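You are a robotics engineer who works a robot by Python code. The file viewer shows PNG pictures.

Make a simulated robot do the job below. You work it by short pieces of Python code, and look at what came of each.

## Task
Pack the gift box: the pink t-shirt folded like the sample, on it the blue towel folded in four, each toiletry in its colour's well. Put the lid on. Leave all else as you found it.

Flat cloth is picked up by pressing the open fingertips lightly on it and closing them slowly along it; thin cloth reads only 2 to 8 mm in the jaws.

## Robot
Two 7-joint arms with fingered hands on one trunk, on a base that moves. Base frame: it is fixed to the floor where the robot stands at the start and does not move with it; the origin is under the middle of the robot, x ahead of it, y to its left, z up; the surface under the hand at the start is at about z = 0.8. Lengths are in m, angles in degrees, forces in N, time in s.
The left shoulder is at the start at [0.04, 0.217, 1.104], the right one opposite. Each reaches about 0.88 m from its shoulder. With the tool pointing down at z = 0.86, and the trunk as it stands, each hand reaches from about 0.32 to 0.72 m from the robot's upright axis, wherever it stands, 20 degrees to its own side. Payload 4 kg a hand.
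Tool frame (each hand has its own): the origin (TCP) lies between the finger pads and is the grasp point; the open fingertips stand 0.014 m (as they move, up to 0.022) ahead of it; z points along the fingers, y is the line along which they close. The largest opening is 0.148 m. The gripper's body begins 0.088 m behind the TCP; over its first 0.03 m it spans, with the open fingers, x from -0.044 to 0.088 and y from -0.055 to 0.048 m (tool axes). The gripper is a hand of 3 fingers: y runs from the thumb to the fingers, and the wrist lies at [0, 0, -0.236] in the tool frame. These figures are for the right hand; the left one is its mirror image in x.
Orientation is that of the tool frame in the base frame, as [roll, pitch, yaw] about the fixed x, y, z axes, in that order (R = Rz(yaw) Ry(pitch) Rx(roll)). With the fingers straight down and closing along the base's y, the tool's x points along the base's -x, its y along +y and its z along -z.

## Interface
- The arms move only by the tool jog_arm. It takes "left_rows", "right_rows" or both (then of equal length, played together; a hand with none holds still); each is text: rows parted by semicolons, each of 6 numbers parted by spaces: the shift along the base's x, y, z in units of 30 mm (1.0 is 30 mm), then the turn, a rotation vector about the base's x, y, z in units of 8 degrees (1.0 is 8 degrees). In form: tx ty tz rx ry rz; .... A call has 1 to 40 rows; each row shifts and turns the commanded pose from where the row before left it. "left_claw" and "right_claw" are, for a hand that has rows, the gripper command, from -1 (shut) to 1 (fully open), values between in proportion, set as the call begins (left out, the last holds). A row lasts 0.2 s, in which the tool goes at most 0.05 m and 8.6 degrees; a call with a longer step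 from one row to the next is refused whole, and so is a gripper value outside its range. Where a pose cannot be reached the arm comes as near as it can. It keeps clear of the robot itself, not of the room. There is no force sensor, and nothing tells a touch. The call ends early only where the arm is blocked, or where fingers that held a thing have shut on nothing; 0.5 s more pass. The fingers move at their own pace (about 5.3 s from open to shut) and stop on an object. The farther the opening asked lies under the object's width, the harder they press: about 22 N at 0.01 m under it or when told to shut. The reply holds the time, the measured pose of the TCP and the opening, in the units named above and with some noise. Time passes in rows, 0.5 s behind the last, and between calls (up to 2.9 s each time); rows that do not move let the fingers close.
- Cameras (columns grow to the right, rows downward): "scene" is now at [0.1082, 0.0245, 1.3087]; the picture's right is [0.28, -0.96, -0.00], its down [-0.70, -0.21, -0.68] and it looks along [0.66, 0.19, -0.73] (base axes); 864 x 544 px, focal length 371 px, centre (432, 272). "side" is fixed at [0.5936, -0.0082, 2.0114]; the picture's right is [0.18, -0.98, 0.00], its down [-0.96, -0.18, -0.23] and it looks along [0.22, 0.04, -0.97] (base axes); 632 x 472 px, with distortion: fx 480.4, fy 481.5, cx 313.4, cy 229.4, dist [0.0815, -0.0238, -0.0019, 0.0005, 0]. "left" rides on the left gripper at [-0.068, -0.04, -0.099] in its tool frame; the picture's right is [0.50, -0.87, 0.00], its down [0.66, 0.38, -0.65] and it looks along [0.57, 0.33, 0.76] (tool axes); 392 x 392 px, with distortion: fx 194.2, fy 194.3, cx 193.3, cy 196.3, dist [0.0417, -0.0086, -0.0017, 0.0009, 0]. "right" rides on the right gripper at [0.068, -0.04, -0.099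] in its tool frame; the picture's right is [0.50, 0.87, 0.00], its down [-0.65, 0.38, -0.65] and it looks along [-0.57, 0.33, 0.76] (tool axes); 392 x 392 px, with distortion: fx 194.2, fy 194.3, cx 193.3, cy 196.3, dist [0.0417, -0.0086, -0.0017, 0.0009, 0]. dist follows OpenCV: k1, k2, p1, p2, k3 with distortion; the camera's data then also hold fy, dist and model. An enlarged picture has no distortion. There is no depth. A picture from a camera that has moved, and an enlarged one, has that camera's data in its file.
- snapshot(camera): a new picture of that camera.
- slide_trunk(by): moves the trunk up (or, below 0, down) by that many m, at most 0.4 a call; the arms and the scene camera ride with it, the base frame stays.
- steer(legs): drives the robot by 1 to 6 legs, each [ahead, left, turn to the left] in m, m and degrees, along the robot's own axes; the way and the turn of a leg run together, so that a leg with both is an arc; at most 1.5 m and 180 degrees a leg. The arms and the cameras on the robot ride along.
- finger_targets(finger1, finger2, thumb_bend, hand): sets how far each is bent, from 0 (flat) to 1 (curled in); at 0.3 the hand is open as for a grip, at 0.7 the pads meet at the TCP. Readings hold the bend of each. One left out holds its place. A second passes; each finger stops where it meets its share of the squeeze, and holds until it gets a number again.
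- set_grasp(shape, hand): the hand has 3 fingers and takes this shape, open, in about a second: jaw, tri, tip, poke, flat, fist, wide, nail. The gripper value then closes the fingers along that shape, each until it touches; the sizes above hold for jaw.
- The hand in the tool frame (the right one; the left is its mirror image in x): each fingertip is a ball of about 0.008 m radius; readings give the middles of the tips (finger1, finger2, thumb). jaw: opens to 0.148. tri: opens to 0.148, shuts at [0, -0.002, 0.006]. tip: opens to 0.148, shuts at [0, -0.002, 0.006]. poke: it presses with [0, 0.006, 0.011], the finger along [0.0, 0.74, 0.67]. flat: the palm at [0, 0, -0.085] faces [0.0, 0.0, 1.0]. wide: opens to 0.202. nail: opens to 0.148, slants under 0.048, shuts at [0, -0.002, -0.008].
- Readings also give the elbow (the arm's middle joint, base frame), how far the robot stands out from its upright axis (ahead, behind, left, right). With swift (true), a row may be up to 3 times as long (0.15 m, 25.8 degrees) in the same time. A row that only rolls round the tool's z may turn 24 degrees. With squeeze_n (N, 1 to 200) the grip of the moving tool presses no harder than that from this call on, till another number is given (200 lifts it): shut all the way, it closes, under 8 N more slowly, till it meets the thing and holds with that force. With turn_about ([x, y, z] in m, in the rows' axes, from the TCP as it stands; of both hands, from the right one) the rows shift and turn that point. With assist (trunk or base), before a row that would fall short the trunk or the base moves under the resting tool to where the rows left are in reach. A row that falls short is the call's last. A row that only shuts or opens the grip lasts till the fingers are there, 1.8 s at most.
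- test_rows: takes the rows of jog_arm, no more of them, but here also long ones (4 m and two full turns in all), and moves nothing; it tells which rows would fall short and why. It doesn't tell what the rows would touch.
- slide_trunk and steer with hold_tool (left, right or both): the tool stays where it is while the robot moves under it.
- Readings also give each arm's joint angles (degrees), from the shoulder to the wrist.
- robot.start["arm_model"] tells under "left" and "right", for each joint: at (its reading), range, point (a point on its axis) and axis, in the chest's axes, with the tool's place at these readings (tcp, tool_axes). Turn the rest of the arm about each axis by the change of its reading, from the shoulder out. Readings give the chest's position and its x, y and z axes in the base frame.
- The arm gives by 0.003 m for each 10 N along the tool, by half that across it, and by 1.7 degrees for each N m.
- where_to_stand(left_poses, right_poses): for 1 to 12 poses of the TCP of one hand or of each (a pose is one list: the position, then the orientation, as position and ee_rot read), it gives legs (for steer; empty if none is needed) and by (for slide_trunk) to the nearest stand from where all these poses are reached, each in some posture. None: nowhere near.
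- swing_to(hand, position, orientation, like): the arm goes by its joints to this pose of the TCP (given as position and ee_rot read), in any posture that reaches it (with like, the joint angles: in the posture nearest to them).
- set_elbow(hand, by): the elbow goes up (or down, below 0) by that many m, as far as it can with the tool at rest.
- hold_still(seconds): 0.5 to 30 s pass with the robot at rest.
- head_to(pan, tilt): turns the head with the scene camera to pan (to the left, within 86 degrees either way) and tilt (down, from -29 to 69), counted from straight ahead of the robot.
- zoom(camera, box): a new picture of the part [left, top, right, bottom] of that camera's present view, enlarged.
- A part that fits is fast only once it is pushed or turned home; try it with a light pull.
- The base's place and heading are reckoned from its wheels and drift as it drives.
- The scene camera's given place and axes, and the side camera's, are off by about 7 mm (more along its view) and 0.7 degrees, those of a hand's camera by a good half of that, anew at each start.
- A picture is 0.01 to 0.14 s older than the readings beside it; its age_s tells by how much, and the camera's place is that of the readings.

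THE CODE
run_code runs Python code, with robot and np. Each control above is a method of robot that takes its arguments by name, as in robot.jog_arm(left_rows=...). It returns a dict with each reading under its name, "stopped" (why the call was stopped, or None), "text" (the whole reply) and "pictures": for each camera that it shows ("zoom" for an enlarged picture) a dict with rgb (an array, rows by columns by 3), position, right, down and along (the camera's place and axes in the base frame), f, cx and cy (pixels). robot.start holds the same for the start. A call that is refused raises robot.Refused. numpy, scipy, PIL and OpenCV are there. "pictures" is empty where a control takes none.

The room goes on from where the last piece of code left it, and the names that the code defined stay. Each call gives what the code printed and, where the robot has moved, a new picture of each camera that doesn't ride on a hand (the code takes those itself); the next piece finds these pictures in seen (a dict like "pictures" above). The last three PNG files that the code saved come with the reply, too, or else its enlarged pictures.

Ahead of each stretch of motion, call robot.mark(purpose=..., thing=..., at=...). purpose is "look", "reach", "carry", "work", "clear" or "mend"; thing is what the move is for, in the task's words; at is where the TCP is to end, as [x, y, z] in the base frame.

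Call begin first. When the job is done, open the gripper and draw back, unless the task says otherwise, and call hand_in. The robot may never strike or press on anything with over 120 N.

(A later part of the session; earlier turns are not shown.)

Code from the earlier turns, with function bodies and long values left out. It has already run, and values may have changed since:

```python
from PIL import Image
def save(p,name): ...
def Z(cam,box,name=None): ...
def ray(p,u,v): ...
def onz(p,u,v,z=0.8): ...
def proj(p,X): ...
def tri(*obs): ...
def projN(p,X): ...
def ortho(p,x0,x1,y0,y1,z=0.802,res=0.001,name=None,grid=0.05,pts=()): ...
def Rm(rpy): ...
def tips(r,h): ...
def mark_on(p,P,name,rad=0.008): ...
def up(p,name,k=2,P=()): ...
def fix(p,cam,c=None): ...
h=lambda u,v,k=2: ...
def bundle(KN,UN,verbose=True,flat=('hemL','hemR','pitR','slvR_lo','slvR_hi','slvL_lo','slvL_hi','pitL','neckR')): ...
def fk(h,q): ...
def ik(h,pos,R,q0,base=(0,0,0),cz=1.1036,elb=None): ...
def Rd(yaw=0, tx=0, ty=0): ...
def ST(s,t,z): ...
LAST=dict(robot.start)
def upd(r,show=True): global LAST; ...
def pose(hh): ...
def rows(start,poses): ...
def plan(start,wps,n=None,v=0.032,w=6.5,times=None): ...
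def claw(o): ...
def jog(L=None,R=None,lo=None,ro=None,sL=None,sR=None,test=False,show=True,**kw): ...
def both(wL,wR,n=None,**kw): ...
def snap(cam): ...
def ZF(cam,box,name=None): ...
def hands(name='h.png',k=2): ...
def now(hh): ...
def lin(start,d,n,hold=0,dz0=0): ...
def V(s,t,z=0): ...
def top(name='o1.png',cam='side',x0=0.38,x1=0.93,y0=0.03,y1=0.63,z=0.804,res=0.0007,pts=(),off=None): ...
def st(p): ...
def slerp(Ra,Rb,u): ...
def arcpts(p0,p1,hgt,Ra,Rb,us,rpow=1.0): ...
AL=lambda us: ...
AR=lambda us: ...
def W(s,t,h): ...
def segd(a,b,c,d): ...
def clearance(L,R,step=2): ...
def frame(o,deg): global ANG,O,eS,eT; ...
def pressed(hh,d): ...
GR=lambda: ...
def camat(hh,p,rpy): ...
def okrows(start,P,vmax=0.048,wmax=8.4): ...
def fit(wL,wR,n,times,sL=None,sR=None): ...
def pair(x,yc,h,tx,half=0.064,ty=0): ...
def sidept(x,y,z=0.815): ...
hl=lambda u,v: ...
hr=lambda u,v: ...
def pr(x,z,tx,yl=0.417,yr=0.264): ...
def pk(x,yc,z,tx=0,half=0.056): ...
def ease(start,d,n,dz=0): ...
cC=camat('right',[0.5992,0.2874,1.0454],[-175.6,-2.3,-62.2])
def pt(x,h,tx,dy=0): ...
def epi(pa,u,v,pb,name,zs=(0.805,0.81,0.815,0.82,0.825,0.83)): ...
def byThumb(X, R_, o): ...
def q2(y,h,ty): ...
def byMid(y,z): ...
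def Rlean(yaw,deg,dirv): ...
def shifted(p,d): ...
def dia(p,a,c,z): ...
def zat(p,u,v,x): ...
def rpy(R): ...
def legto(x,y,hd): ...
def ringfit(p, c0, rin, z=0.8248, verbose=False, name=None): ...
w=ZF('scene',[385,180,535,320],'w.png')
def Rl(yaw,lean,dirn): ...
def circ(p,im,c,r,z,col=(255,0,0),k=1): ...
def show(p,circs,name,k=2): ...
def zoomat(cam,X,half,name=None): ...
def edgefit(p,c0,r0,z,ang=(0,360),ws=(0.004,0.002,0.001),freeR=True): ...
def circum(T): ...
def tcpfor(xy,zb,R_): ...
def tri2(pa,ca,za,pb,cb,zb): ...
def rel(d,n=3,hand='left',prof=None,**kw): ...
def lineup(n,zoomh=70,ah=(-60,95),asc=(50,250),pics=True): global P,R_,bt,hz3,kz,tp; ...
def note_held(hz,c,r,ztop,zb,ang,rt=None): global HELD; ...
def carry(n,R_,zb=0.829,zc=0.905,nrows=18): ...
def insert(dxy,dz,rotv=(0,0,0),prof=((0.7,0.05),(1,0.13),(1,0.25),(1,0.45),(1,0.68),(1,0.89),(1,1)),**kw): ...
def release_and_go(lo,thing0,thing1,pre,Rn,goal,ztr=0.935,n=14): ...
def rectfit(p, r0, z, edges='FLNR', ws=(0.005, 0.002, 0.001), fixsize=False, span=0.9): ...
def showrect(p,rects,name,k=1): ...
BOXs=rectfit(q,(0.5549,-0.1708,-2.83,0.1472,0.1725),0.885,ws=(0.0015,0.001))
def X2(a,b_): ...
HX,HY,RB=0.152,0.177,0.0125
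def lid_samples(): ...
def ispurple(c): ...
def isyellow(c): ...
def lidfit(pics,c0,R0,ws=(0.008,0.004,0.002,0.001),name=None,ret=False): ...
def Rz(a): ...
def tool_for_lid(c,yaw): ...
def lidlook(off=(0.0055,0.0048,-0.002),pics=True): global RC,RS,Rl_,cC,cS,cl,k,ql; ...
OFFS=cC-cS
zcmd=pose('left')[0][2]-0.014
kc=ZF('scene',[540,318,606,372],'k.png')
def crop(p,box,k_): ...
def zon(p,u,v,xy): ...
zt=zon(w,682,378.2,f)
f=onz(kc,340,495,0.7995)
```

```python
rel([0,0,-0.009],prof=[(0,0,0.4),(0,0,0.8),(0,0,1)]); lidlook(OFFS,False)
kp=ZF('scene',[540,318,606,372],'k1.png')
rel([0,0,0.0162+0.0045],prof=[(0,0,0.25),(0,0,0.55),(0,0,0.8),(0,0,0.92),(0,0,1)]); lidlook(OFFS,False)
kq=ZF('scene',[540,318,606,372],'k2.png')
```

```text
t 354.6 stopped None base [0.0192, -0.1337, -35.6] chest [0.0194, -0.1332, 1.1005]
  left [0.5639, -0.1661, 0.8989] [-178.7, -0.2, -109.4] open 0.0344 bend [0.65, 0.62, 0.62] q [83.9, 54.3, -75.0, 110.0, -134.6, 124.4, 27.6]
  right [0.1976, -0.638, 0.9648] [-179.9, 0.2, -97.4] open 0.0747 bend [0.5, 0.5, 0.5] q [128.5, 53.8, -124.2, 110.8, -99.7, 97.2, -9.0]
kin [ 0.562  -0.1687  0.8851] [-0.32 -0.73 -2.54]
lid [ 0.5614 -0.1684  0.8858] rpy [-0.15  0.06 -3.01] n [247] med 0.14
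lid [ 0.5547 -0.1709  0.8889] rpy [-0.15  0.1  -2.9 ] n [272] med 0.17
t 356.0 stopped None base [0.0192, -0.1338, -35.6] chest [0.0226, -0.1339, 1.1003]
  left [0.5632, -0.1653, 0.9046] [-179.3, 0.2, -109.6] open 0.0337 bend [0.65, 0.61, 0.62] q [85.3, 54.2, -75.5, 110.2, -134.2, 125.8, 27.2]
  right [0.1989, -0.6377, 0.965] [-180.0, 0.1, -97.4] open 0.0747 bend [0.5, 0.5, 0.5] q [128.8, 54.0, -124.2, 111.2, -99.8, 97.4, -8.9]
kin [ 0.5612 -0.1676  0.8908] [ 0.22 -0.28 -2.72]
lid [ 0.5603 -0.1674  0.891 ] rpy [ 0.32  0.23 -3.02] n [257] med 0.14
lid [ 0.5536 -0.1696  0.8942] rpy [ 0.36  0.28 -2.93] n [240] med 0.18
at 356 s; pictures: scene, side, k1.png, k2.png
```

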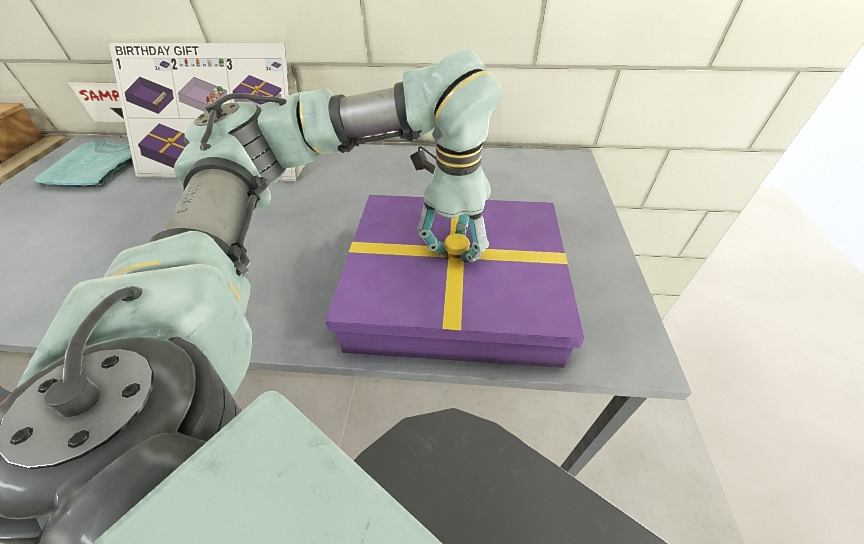

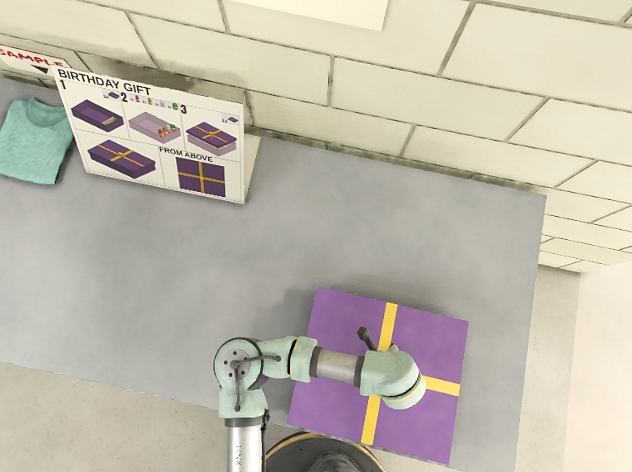

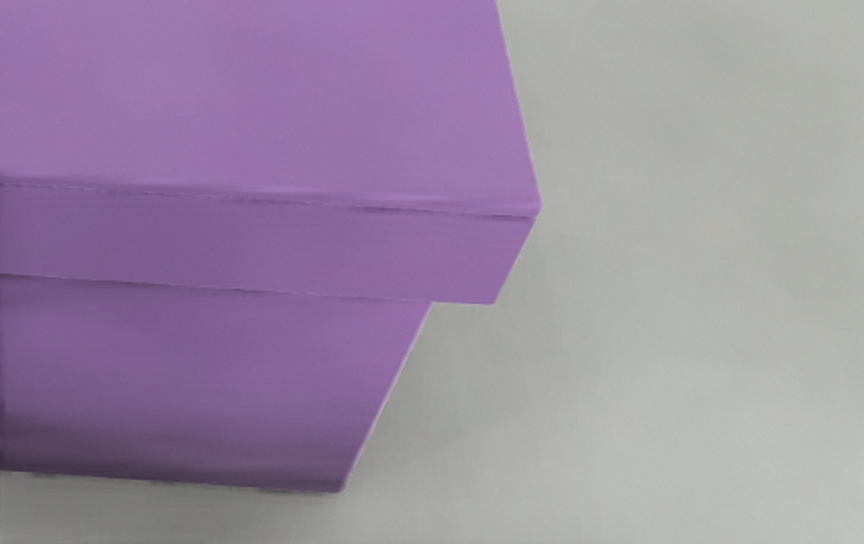

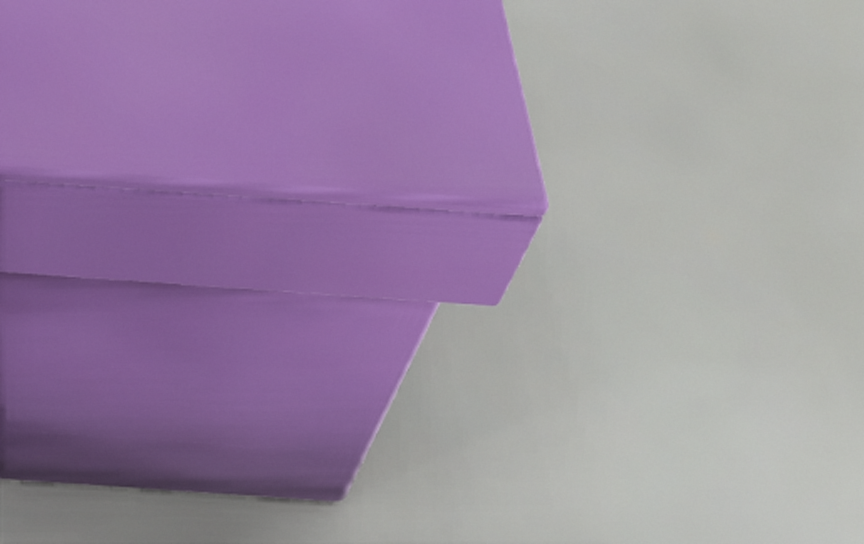

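```python
robot.mark(purpose='work',thing='lid',at=[0.564,-0.166,0.8998])
rel([0.0008,-0.0006,-0.0052],prof=[(0.6,0.6,0.5),(1,1,1)]); lidlook(OFFS,False)
robot.mark(purpose='clear',thing='lid',at=[0.50,0.10,1.0])
rel([0,0,0.0016],prof=[(0,0,0),(0,0,0.5),(0,0,1),(0,0,1),(0,0,1)],lo=0.062)
print(tips(LAST,'left'),circum(tips(LAST,'left')))
hz=zoomat('left',[0.5615,-0.168,0.90],80); up(hz,'h2.png',2)
```

```text
t 356.7 stopped None base [0.0192, -0.1337, -35.6] chest [0.0226, -0.1338, 1.1004]
  left [0.5644, -0.1658, 0.9002] [-179.2, 0.1, -109.6] open 0.0337 bend [0.64, 0.61, 0.62] q [84.7, 54.2, -75.4, 110.1, -134.4, 125.1, 27.4]
  right [0.199, -0.6377, 0.9649] [-180.0, 0.1, -97.4] open 0.0747 bend [0.5, 0.5, 0.5] q [128.7, 54.0, -124.2, 111.1, -99.8, 97.3, -8.9]
kin [ 0.5624 -0.1683  0.8864] [ 0.1  -0.37 -2.7 ]
lid [ 0.5614 -0.1679  0.8868] rpy [-0.14  0.08 -3.28] n [261] med 0.13
lid [ 0.5549 -0.1705  0.8894] rpy [-0.27  0.34 -3.2 ] n [273] med 0.17
t 359.2 stopped None base [0.0192, -0.1338, -35.6] chest [0.022, -0.134, 1.1004]
  left [0.5634, -0.1662, 0.9025] [-179.5, -0.2, -109.7] open 0.0648 bend [0.53, 0.51, 0.53] q [84.8, 54.2, -75.3, 109.8, -133.8, 125.2, 27.0]
  right [0.1987, -0.6379, 0.9647] [-180.0, 0.2, -97.4] open 0.0747 bend [0.5, 0.5, 0.5] q [128.7, 54.0, -124.2, 111.1, -99.8, 97.3, -8.9]
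[[ 0.5564 -0.1277  0.896 ]
 [ 0.5304 -0.1942  0.8963]
 [ 0.6007 -0.1794  0.8978]] [ 0.5616 -0.1681  0.0407]
at 359 s; pictures: scene, side, h2.png
```

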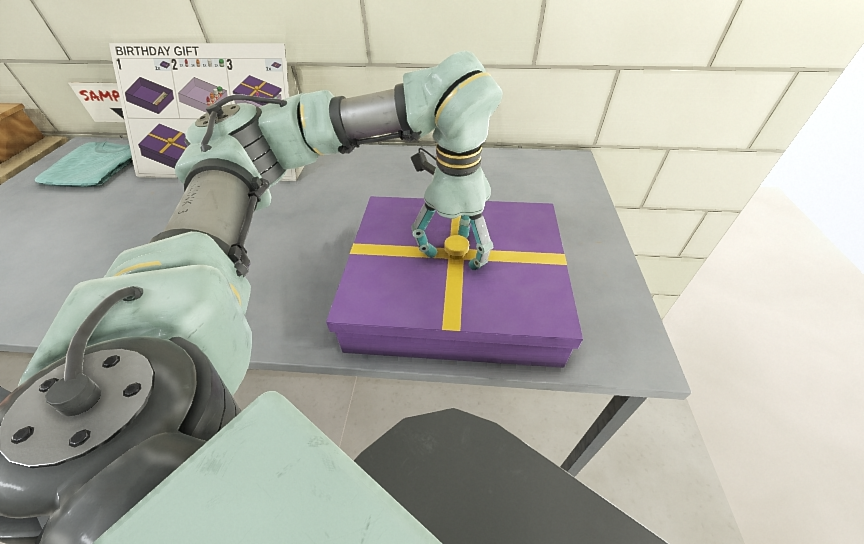

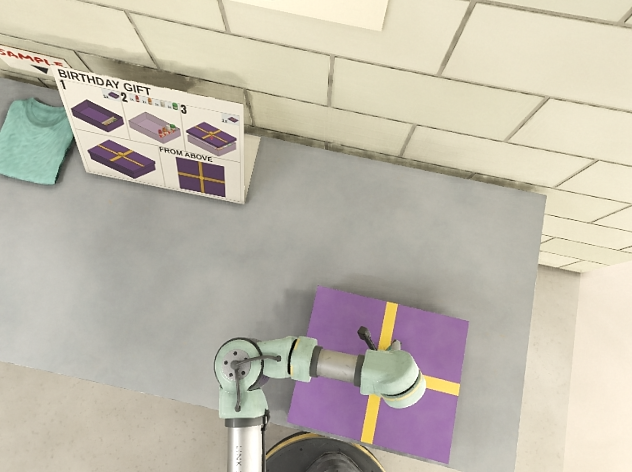

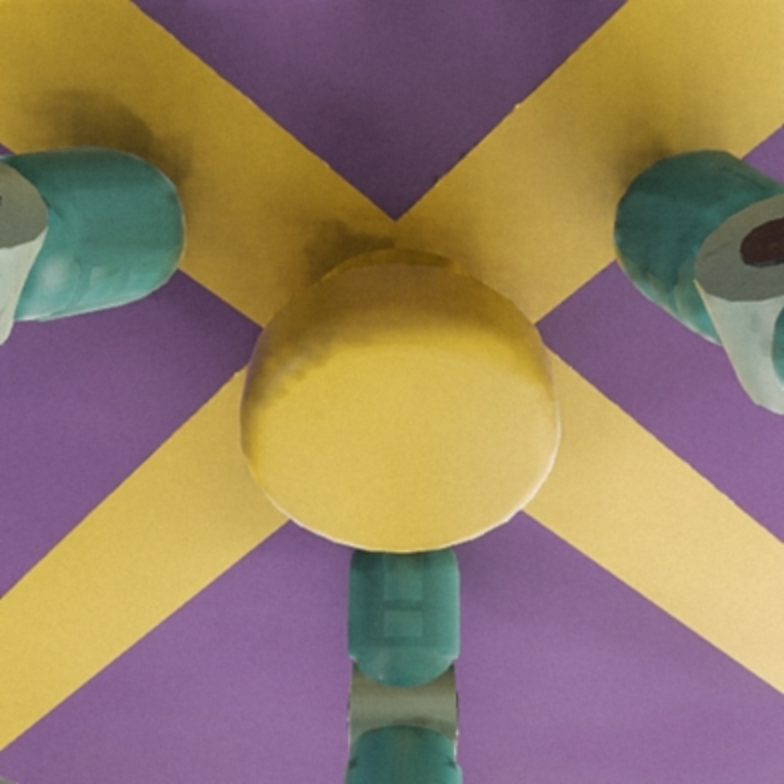

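```python
p0,R0=pose('left')
L,_=fit([(p0+[0,0,0.05],R0),(np.array([0.575,-0.08,1.0]),R0),(np.array([0.60,0.14,1.02]),R0)],None,13,[0.6,0.6,1.1])
t=robot.test_rows(left_rows=rows(pose('left'),L)); print(t['text'])
if 'every row' in t['text']:
    robot.mark(purpose='clear',thing='lid',at=[0.60,0.14,1.02]); jog(L,lo=0.09)
    k=ZF('scene',[300,160,620,390],'k.png'); ql=ZF('side',[270,260,495,472],'s.png')
    cC,RC=lidfit([k],cC,RC); cS,RS=lidfit([ql],cS,RS); print('box',BOXs[0])
    kc=ZF('scene',[540,318,606,372]); print(onz(k,0,0,0.8).round(2))
```

```text
every row is in reach
left fingertips at the last pose, as now bent (base frame): [[0.595, 0.179, 1.012], [0.568, 0.112, 1.012], [0.638, 0.128, 1.013]]
t 362.6 stopped None base [0.0192, -0.1337, -35.6] chest [0.0222, -0.1324, 1.1004]
  left [0.6018, 0.1409, 1.0176] [-179.3, 0.0, -109.6] open 0.0907 bend [0.45, 0.45, 0.46] q [125.5, 89.7, -95.7, 100.6, -160.0, 165.6, -47.6]
  right [0.1995, -0.637, 0.965] [-180.0, 0.1, -97.4] open 0.0747 bend [0.5, 0.5, 0.5] q [128.6, 53.9, -124.2, 110.9, -99.8, 97.3, -9.0]
lid [ 0.5617 -0.1673  0.8869] rpy [-0.15  0.08 -3.28] n [335] med 0.14
lid [ 0.5549 -0.1701  0.8892] rpy [-0.29  0.06 -3.14] n [393] med 0.15
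box [ 0.5546 -0.1705 -2.8134  0.1476  0.1726]
[1.01 0.31 0.8 ]
at 363 s; pictures: scene, side, k.png, s.png
```

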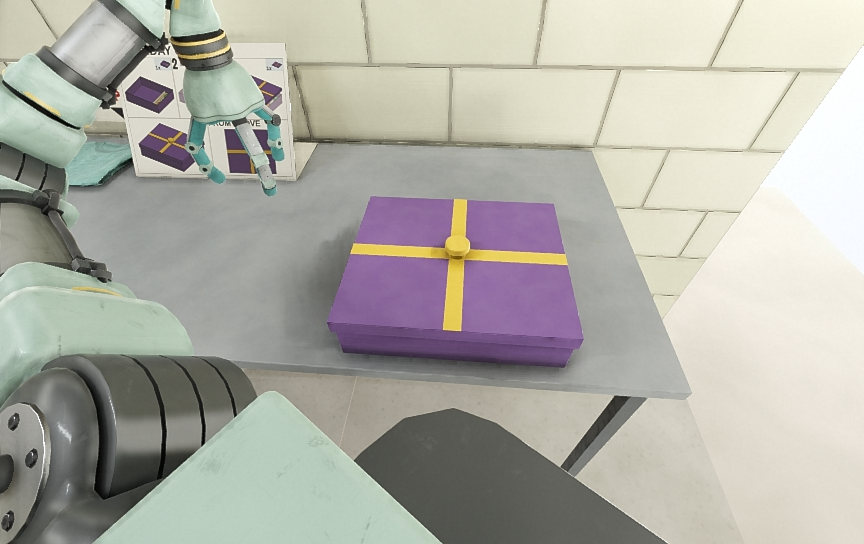

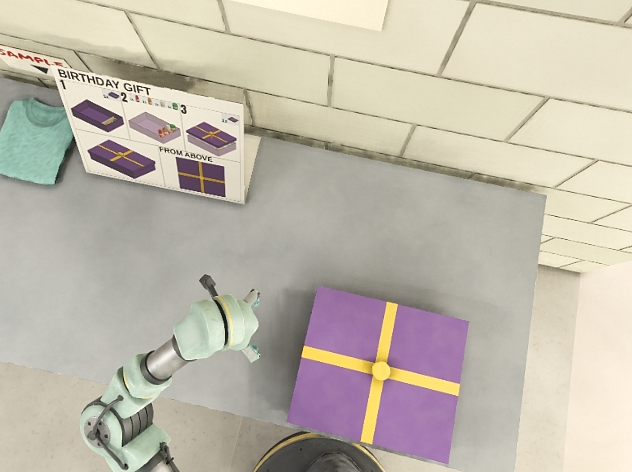

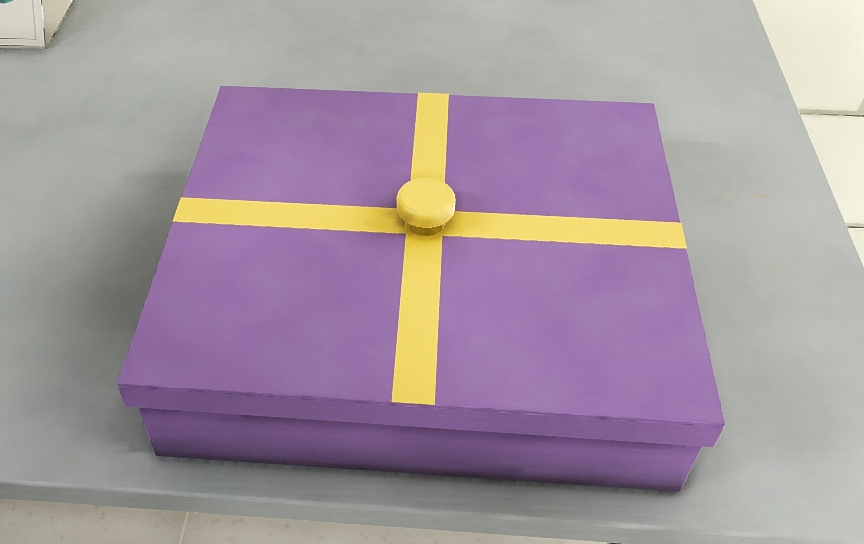

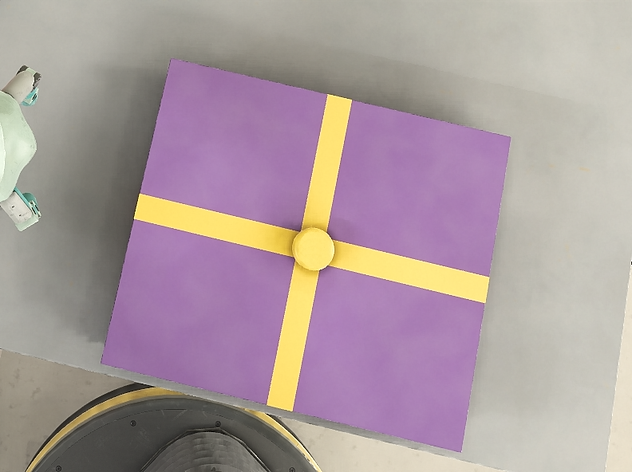

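Request:
hand_in()

```text
Handed in.
```

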